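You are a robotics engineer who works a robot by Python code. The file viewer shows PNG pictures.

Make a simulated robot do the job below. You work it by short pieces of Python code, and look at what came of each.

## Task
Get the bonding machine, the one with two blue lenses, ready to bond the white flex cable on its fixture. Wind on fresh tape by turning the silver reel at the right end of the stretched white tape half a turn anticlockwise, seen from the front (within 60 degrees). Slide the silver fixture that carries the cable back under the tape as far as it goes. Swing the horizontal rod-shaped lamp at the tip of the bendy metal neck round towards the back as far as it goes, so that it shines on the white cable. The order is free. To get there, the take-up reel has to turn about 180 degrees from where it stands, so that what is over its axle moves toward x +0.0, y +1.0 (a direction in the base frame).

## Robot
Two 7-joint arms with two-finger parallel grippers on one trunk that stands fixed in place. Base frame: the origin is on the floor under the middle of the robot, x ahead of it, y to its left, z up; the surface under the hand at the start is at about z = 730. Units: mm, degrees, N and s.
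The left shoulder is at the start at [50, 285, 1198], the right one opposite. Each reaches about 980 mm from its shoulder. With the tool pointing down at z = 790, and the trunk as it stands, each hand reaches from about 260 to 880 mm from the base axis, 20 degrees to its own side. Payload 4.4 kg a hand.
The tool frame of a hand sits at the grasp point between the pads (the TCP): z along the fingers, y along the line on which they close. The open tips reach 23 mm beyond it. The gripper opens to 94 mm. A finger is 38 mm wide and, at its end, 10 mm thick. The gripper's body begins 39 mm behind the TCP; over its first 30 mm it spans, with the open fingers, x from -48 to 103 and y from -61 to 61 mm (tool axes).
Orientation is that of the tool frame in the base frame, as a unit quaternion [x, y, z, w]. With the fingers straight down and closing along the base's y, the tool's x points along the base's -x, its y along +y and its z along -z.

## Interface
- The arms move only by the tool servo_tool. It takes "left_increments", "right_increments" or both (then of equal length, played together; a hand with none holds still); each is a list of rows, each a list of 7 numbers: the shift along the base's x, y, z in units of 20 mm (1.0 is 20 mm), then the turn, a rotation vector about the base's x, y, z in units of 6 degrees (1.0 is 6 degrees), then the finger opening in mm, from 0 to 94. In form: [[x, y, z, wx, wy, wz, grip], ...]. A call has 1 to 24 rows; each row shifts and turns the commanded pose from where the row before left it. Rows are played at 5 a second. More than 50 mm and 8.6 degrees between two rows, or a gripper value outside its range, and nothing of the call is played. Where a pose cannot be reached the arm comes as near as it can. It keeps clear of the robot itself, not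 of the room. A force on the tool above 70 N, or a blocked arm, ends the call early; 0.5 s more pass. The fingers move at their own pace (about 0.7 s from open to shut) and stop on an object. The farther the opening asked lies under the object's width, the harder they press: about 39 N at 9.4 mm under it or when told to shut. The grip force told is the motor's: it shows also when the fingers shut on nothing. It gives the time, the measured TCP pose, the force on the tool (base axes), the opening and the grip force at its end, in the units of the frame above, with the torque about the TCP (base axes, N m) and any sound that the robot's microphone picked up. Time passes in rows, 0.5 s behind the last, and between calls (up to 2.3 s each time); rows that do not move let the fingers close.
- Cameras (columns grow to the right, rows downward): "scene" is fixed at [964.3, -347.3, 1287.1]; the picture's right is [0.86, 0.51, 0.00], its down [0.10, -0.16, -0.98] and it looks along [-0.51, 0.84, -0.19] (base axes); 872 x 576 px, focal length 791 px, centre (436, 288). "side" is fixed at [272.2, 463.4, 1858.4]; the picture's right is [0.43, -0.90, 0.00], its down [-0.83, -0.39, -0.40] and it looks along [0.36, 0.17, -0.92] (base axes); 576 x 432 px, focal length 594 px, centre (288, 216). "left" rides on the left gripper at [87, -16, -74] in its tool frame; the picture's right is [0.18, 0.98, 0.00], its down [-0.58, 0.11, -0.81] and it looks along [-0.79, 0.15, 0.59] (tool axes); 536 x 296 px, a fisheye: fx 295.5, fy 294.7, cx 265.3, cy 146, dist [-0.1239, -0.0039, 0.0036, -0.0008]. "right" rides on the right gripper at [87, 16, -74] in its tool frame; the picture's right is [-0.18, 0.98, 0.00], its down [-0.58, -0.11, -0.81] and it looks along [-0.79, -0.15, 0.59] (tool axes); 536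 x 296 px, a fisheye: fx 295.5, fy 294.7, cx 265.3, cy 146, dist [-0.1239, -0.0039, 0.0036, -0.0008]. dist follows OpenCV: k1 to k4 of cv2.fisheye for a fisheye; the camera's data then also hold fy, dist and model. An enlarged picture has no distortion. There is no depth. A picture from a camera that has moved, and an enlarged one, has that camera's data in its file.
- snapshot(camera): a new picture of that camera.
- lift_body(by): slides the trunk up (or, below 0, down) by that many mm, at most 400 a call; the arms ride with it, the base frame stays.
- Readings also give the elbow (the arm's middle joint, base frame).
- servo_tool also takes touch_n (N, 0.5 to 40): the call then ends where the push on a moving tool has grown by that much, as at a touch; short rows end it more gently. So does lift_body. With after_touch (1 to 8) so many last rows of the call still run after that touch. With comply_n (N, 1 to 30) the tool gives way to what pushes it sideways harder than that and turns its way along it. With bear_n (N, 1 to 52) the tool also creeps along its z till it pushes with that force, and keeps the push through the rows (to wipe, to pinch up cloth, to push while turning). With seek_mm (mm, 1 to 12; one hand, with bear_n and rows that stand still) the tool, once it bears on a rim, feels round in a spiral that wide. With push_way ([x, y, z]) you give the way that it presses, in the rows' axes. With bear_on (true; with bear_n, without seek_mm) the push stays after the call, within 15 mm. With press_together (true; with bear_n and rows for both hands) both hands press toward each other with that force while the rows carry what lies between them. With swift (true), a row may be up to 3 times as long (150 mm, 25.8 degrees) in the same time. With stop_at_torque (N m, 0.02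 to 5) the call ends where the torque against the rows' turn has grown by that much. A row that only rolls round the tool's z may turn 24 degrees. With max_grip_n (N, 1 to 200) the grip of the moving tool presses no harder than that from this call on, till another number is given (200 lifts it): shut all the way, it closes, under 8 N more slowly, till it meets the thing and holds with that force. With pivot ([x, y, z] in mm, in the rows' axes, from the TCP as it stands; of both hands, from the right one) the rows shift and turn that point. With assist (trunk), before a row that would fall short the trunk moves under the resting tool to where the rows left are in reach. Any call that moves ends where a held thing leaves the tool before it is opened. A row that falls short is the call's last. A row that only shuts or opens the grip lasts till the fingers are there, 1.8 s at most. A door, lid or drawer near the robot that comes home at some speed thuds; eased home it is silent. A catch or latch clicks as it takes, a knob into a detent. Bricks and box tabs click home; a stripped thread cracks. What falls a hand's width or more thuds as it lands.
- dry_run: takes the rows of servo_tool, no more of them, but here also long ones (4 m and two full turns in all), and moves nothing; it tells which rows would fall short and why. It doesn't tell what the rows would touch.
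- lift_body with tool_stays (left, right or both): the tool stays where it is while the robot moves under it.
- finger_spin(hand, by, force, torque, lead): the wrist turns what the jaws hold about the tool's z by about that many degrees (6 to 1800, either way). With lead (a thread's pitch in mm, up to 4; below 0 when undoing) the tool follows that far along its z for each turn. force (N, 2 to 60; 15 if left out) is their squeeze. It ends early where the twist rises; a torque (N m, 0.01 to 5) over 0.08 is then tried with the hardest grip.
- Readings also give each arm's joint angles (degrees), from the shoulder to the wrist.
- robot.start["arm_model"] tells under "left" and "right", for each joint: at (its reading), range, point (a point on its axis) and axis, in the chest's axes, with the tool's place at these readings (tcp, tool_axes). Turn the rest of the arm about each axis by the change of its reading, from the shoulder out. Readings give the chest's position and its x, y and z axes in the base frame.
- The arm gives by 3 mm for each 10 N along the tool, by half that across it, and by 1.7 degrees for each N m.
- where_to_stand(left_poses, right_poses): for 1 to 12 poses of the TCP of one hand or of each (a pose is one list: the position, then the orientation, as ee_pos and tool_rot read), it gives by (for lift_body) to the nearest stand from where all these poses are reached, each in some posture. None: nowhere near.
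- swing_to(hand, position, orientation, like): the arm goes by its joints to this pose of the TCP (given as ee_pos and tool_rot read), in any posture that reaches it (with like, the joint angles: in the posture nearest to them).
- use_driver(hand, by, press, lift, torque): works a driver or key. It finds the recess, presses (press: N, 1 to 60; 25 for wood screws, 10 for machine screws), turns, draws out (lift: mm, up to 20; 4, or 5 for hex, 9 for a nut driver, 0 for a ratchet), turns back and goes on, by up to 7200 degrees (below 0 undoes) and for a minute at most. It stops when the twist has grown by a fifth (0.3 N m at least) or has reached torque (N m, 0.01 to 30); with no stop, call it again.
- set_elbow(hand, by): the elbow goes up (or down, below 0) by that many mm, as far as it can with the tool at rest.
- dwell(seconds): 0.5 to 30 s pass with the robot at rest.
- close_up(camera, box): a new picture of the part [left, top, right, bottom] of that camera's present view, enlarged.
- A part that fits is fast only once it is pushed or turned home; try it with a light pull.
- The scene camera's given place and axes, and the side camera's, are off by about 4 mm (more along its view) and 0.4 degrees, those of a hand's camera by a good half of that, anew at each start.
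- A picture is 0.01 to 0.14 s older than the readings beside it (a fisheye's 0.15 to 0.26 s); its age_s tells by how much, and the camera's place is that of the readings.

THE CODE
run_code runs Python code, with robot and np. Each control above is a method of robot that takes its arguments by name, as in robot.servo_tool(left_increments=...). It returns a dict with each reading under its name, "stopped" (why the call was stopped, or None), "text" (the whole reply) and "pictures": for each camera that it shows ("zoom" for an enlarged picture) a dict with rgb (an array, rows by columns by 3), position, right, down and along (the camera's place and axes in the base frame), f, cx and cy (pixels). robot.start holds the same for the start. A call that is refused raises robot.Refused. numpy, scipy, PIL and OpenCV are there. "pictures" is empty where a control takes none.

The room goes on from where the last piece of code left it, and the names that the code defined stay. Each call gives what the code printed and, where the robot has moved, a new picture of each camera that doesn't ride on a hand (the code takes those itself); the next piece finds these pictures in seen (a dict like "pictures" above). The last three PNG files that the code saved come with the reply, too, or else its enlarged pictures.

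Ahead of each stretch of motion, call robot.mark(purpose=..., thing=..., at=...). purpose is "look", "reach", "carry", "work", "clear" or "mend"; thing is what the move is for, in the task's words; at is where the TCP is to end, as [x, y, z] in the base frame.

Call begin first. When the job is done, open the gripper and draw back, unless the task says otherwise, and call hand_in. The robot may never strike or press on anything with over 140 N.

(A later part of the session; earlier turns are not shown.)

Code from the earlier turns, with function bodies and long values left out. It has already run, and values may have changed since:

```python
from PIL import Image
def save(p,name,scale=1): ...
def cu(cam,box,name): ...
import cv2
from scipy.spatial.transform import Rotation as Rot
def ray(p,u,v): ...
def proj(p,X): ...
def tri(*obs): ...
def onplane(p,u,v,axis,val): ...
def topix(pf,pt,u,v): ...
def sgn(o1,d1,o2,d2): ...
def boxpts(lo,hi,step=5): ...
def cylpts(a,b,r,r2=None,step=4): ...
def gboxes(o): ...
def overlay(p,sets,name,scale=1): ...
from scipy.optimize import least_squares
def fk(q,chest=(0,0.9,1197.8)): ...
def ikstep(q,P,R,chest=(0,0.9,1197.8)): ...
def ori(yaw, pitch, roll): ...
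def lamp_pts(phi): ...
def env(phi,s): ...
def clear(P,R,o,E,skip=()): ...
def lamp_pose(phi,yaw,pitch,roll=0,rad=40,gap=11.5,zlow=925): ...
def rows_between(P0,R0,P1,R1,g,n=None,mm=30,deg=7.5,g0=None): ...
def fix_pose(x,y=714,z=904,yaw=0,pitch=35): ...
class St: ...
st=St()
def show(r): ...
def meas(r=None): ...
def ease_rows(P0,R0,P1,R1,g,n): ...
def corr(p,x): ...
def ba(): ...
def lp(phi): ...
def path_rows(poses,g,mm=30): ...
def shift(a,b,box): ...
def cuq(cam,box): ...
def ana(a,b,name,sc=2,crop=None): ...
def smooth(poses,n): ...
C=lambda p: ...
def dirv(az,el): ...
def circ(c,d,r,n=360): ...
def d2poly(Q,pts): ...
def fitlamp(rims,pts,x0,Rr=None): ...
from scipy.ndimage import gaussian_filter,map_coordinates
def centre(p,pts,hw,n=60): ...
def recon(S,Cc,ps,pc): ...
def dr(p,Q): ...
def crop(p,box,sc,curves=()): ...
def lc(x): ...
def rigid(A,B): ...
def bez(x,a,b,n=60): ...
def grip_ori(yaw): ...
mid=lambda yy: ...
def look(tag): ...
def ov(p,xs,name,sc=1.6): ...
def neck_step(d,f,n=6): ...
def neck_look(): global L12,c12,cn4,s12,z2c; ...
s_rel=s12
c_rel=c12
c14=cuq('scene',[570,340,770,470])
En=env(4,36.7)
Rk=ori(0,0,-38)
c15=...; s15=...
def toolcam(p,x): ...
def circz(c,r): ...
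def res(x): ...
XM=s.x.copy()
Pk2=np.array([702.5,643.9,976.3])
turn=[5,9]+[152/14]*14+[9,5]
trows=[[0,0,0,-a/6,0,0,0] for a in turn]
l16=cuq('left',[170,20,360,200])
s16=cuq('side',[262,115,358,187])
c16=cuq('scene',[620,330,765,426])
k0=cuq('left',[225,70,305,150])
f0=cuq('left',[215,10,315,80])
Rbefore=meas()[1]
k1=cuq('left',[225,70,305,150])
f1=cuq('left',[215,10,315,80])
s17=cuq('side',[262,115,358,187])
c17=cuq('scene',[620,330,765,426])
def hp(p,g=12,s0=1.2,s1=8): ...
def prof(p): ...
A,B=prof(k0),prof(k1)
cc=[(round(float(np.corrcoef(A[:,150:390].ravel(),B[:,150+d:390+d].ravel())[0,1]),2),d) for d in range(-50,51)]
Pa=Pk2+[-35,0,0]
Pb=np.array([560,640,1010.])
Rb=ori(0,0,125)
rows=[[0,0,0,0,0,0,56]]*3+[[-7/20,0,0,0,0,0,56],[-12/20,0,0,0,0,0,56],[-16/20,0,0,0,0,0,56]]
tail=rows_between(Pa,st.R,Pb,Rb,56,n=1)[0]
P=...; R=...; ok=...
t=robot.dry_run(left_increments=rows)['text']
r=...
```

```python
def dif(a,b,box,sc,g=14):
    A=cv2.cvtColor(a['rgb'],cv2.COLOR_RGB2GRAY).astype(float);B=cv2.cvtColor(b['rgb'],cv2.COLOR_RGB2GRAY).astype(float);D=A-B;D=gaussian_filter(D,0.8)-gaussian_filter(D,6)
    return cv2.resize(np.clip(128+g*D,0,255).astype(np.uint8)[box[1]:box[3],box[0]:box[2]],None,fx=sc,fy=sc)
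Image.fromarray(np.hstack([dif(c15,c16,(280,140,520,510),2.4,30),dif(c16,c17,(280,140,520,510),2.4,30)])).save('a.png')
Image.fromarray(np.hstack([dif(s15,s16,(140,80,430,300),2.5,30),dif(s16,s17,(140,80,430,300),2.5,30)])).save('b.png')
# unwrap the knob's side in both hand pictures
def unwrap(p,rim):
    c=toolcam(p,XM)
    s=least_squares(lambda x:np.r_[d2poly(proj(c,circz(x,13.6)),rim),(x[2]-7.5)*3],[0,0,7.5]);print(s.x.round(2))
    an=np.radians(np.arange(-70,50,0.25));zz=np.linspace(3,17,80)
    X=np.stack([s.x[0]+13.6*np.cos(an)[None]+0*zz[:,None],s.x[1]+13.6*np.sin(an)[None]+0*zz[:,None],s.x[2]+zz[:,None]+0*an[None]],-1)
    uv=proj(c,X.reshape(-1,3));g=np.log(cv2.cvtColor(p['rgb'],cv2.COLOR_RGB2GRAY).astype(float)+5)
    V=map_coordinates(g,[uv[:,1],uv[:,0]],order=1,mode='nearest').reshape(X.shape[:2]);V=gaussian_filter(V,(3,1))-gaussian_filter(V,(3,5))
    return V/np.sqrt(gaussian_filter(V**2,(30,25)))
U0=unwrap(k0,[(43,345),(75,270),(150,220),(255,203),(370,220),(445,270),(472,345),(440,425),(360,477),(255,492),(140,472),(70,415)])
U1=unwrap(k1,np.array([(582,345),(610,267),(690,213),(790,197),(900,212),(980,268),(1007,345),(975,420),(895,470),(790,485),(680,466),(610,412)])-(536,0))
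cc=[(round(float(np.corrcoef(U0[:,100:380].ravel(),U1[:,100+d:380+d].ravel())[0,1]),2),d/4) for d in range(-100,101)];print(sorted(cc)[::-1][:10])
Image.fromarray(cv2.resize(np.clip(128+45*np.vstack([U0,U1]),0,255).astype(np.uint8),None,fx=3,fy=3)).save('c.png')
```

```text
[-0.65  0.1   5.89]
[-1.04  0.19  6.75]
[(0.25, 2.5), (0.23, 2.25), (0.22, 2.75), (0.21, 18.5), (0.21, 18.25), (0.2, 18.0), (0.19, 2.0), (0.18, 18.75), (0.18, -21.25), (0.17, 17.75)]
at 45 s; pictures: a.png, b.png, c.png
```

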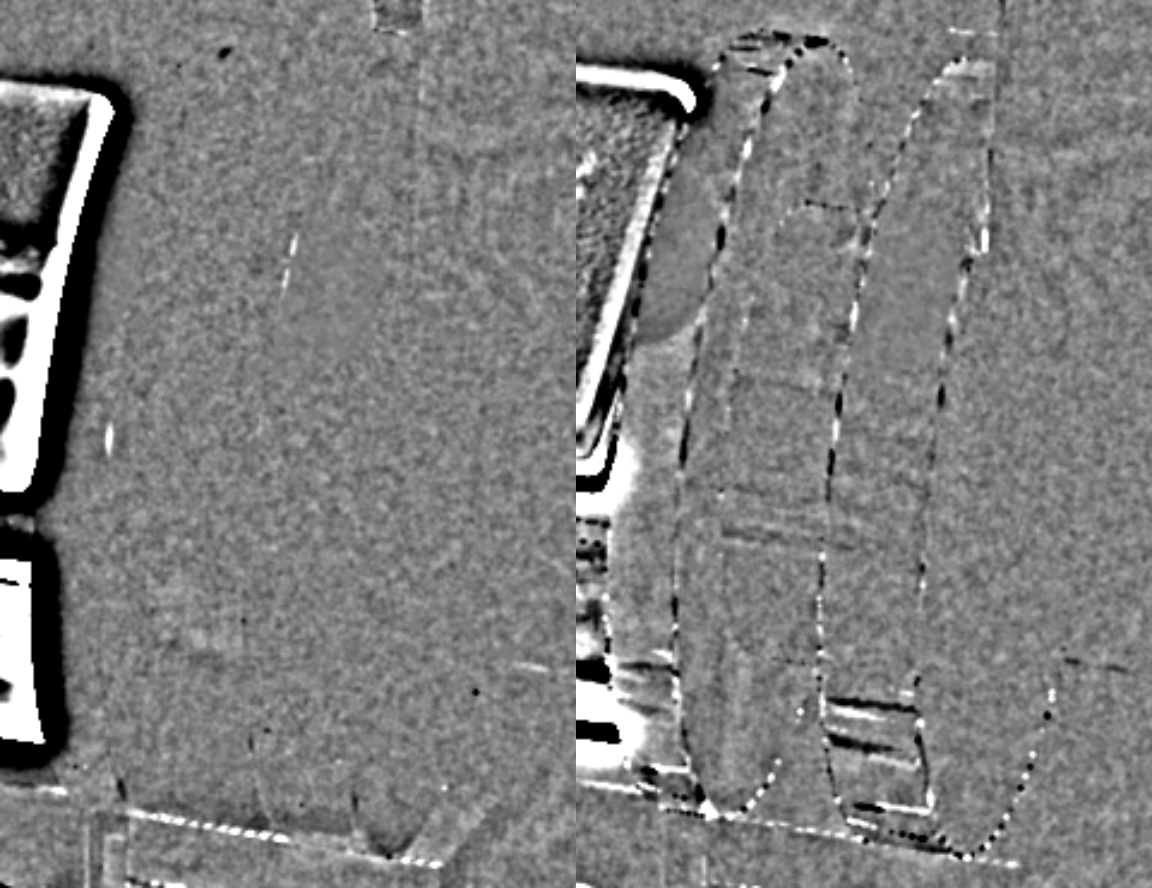

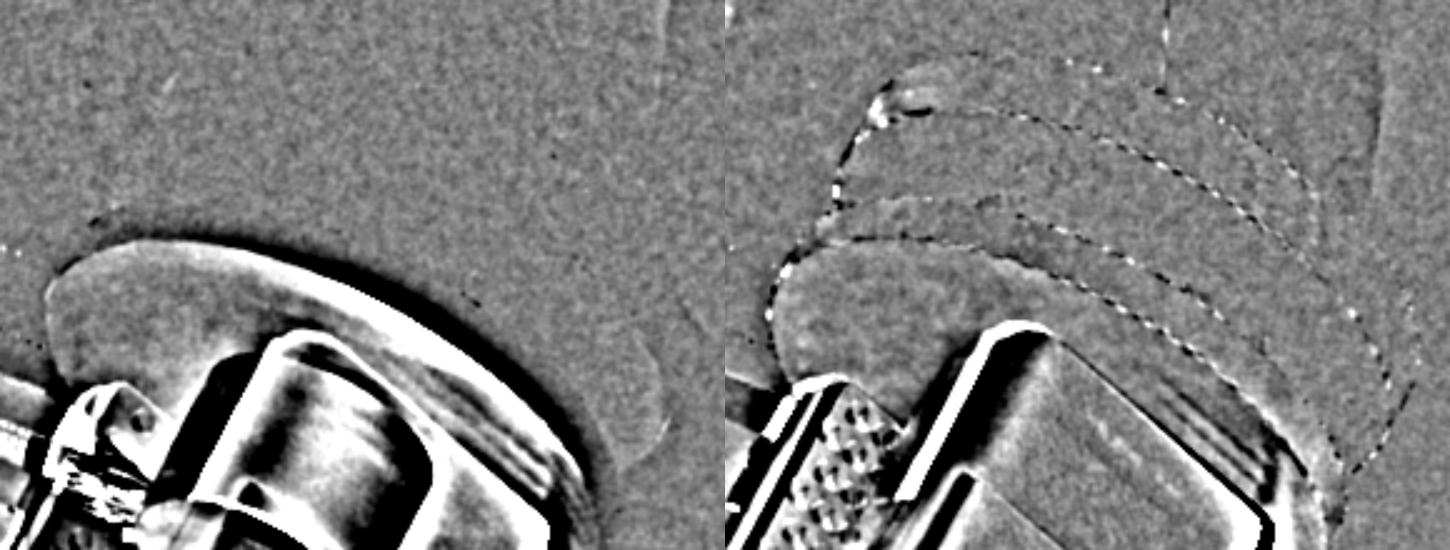

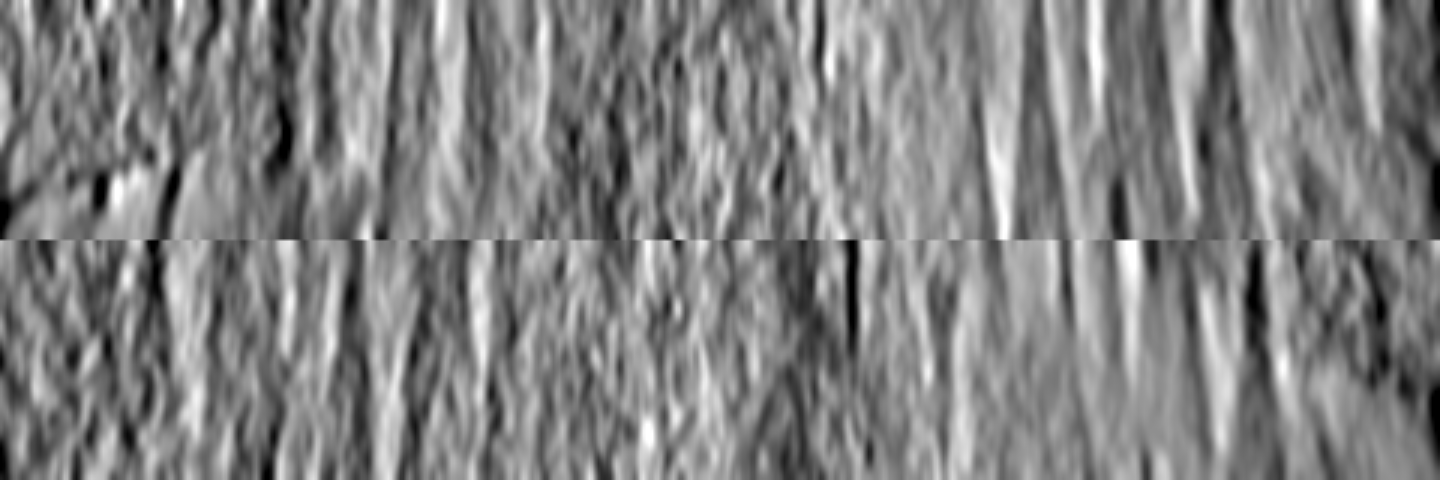

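```python
robot.mark(purpose='clear',thing='silver take-up reel',at=Pb.tolist())
r=robot.servo_tool(left_increments=rows);show(r);st.P,st.R=Pb,Rb
sF=cuq('side',[180,140,276,212]);cF=cuq('scene',[570,340,770,470]);cF2=cuq('scene',[565,345,710,441]);c18=cuq('scene',[620,330,765,426])
print('fixture shift',shift(c14,cF,(560,290,800,400)),'lamp shift',shift(c_rel,cF2,(330,120,480,185)))
save(cuq('side',[140,80,400,275]),'a.png',2);save(cF,'b.png')
Image.fromarray(np.hstack([np.dstack([dif(c17,c18,(280,140,520,510),2,30)]*3),ana(s_rel,sF,None,2,(60,30,400,400))])).save('c.png')
```

```text
stopped: None | t 48.2
   left_ee_pos [558.1, 639.4, 1009.5]
   left_tool_rot [0.676, 0.214, 0.673, 0.211]
   left_contact_force [-0.3, -0.4, 1.0]
   left_torque [0.02, -0.03, 0.0]
   left_opening 90.4
   left_grip_force 0.0
   left_joint angles [22.6, 4.7, 52.9, 105.3, 55.6, -65.7, 160.3]
   left_elbow [223.2, 336.0, 818.4]
   left joints allow a turn about the tool's z of [360.0, -110.0]
   chest position [-0.5, 0.0, 1198.0]
   []
fixture shift (array([0., 0.], dtype=float32), 1.0) lamp shift (array([-0.12,  0.09], dtype=float32), 0.963)
at 48 s; pictures: scene, side, a.png, b.png, c.png
```

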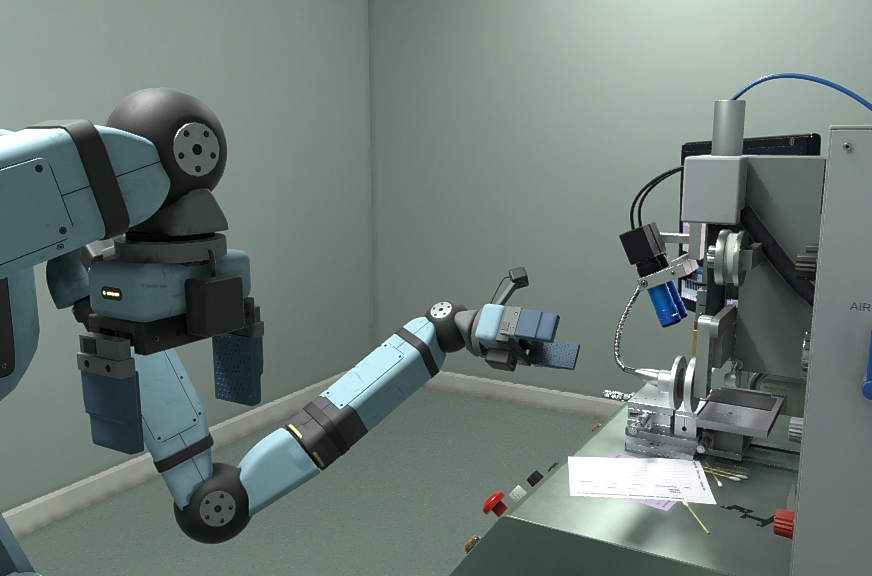

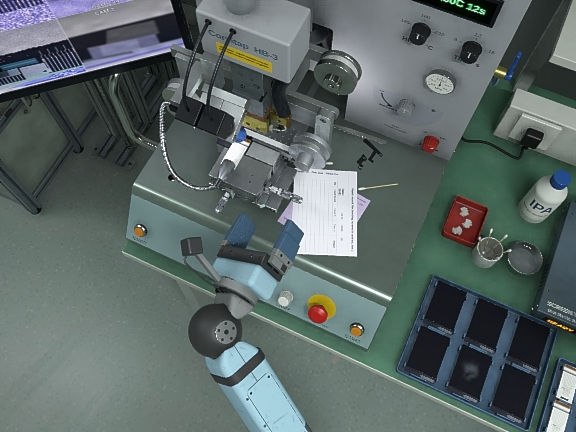

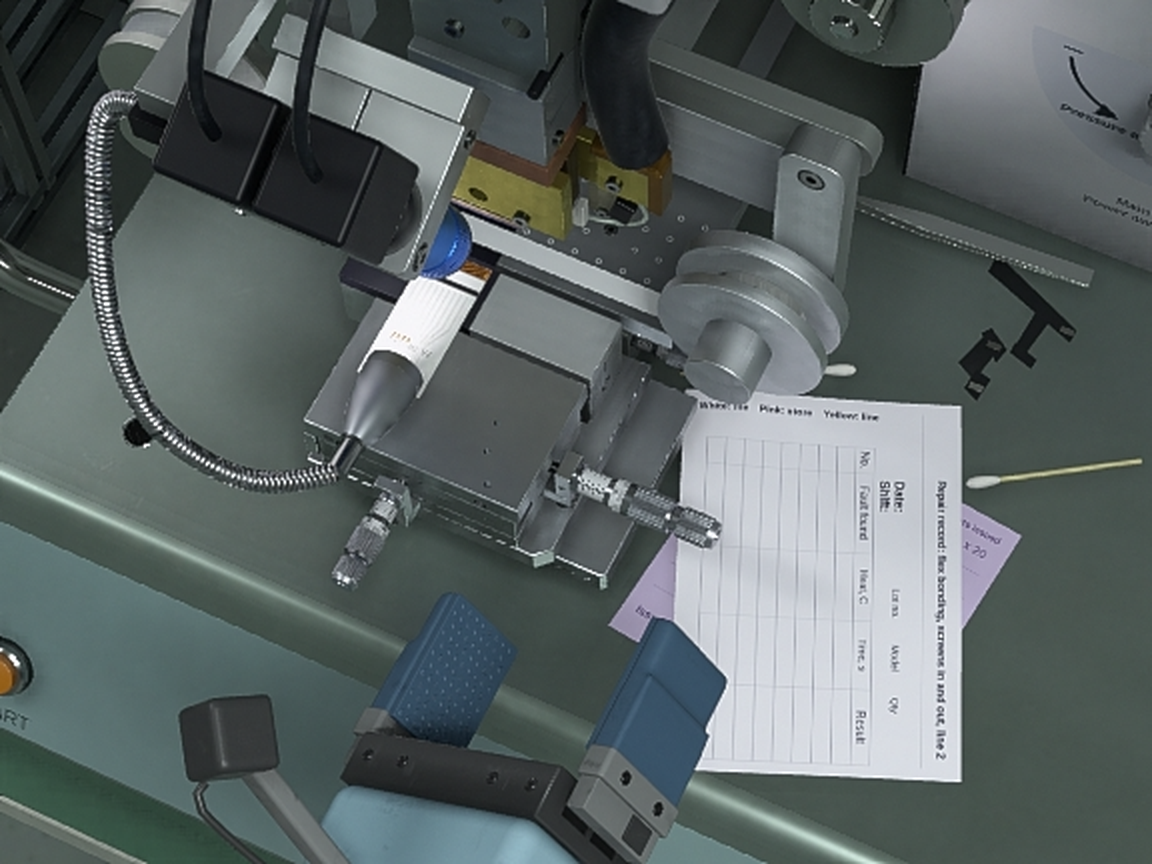

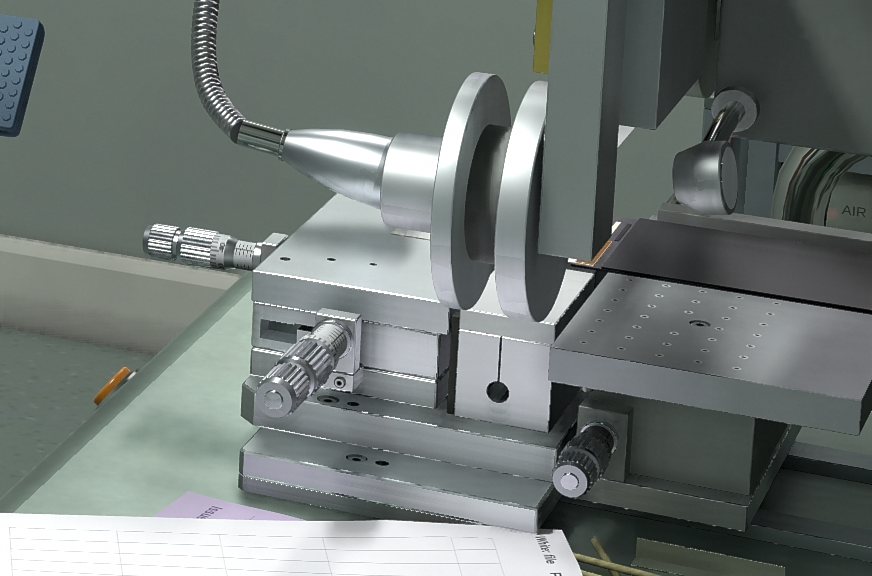

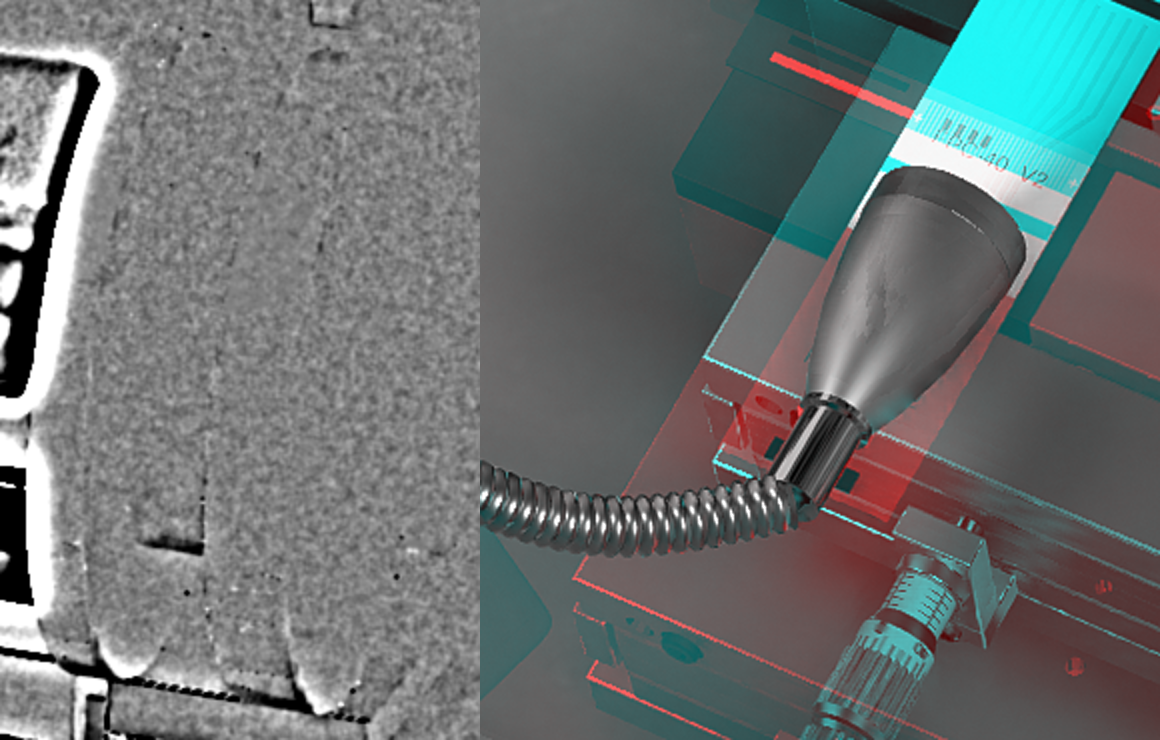

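Request:
hand_in()

```text
Handed in.
```

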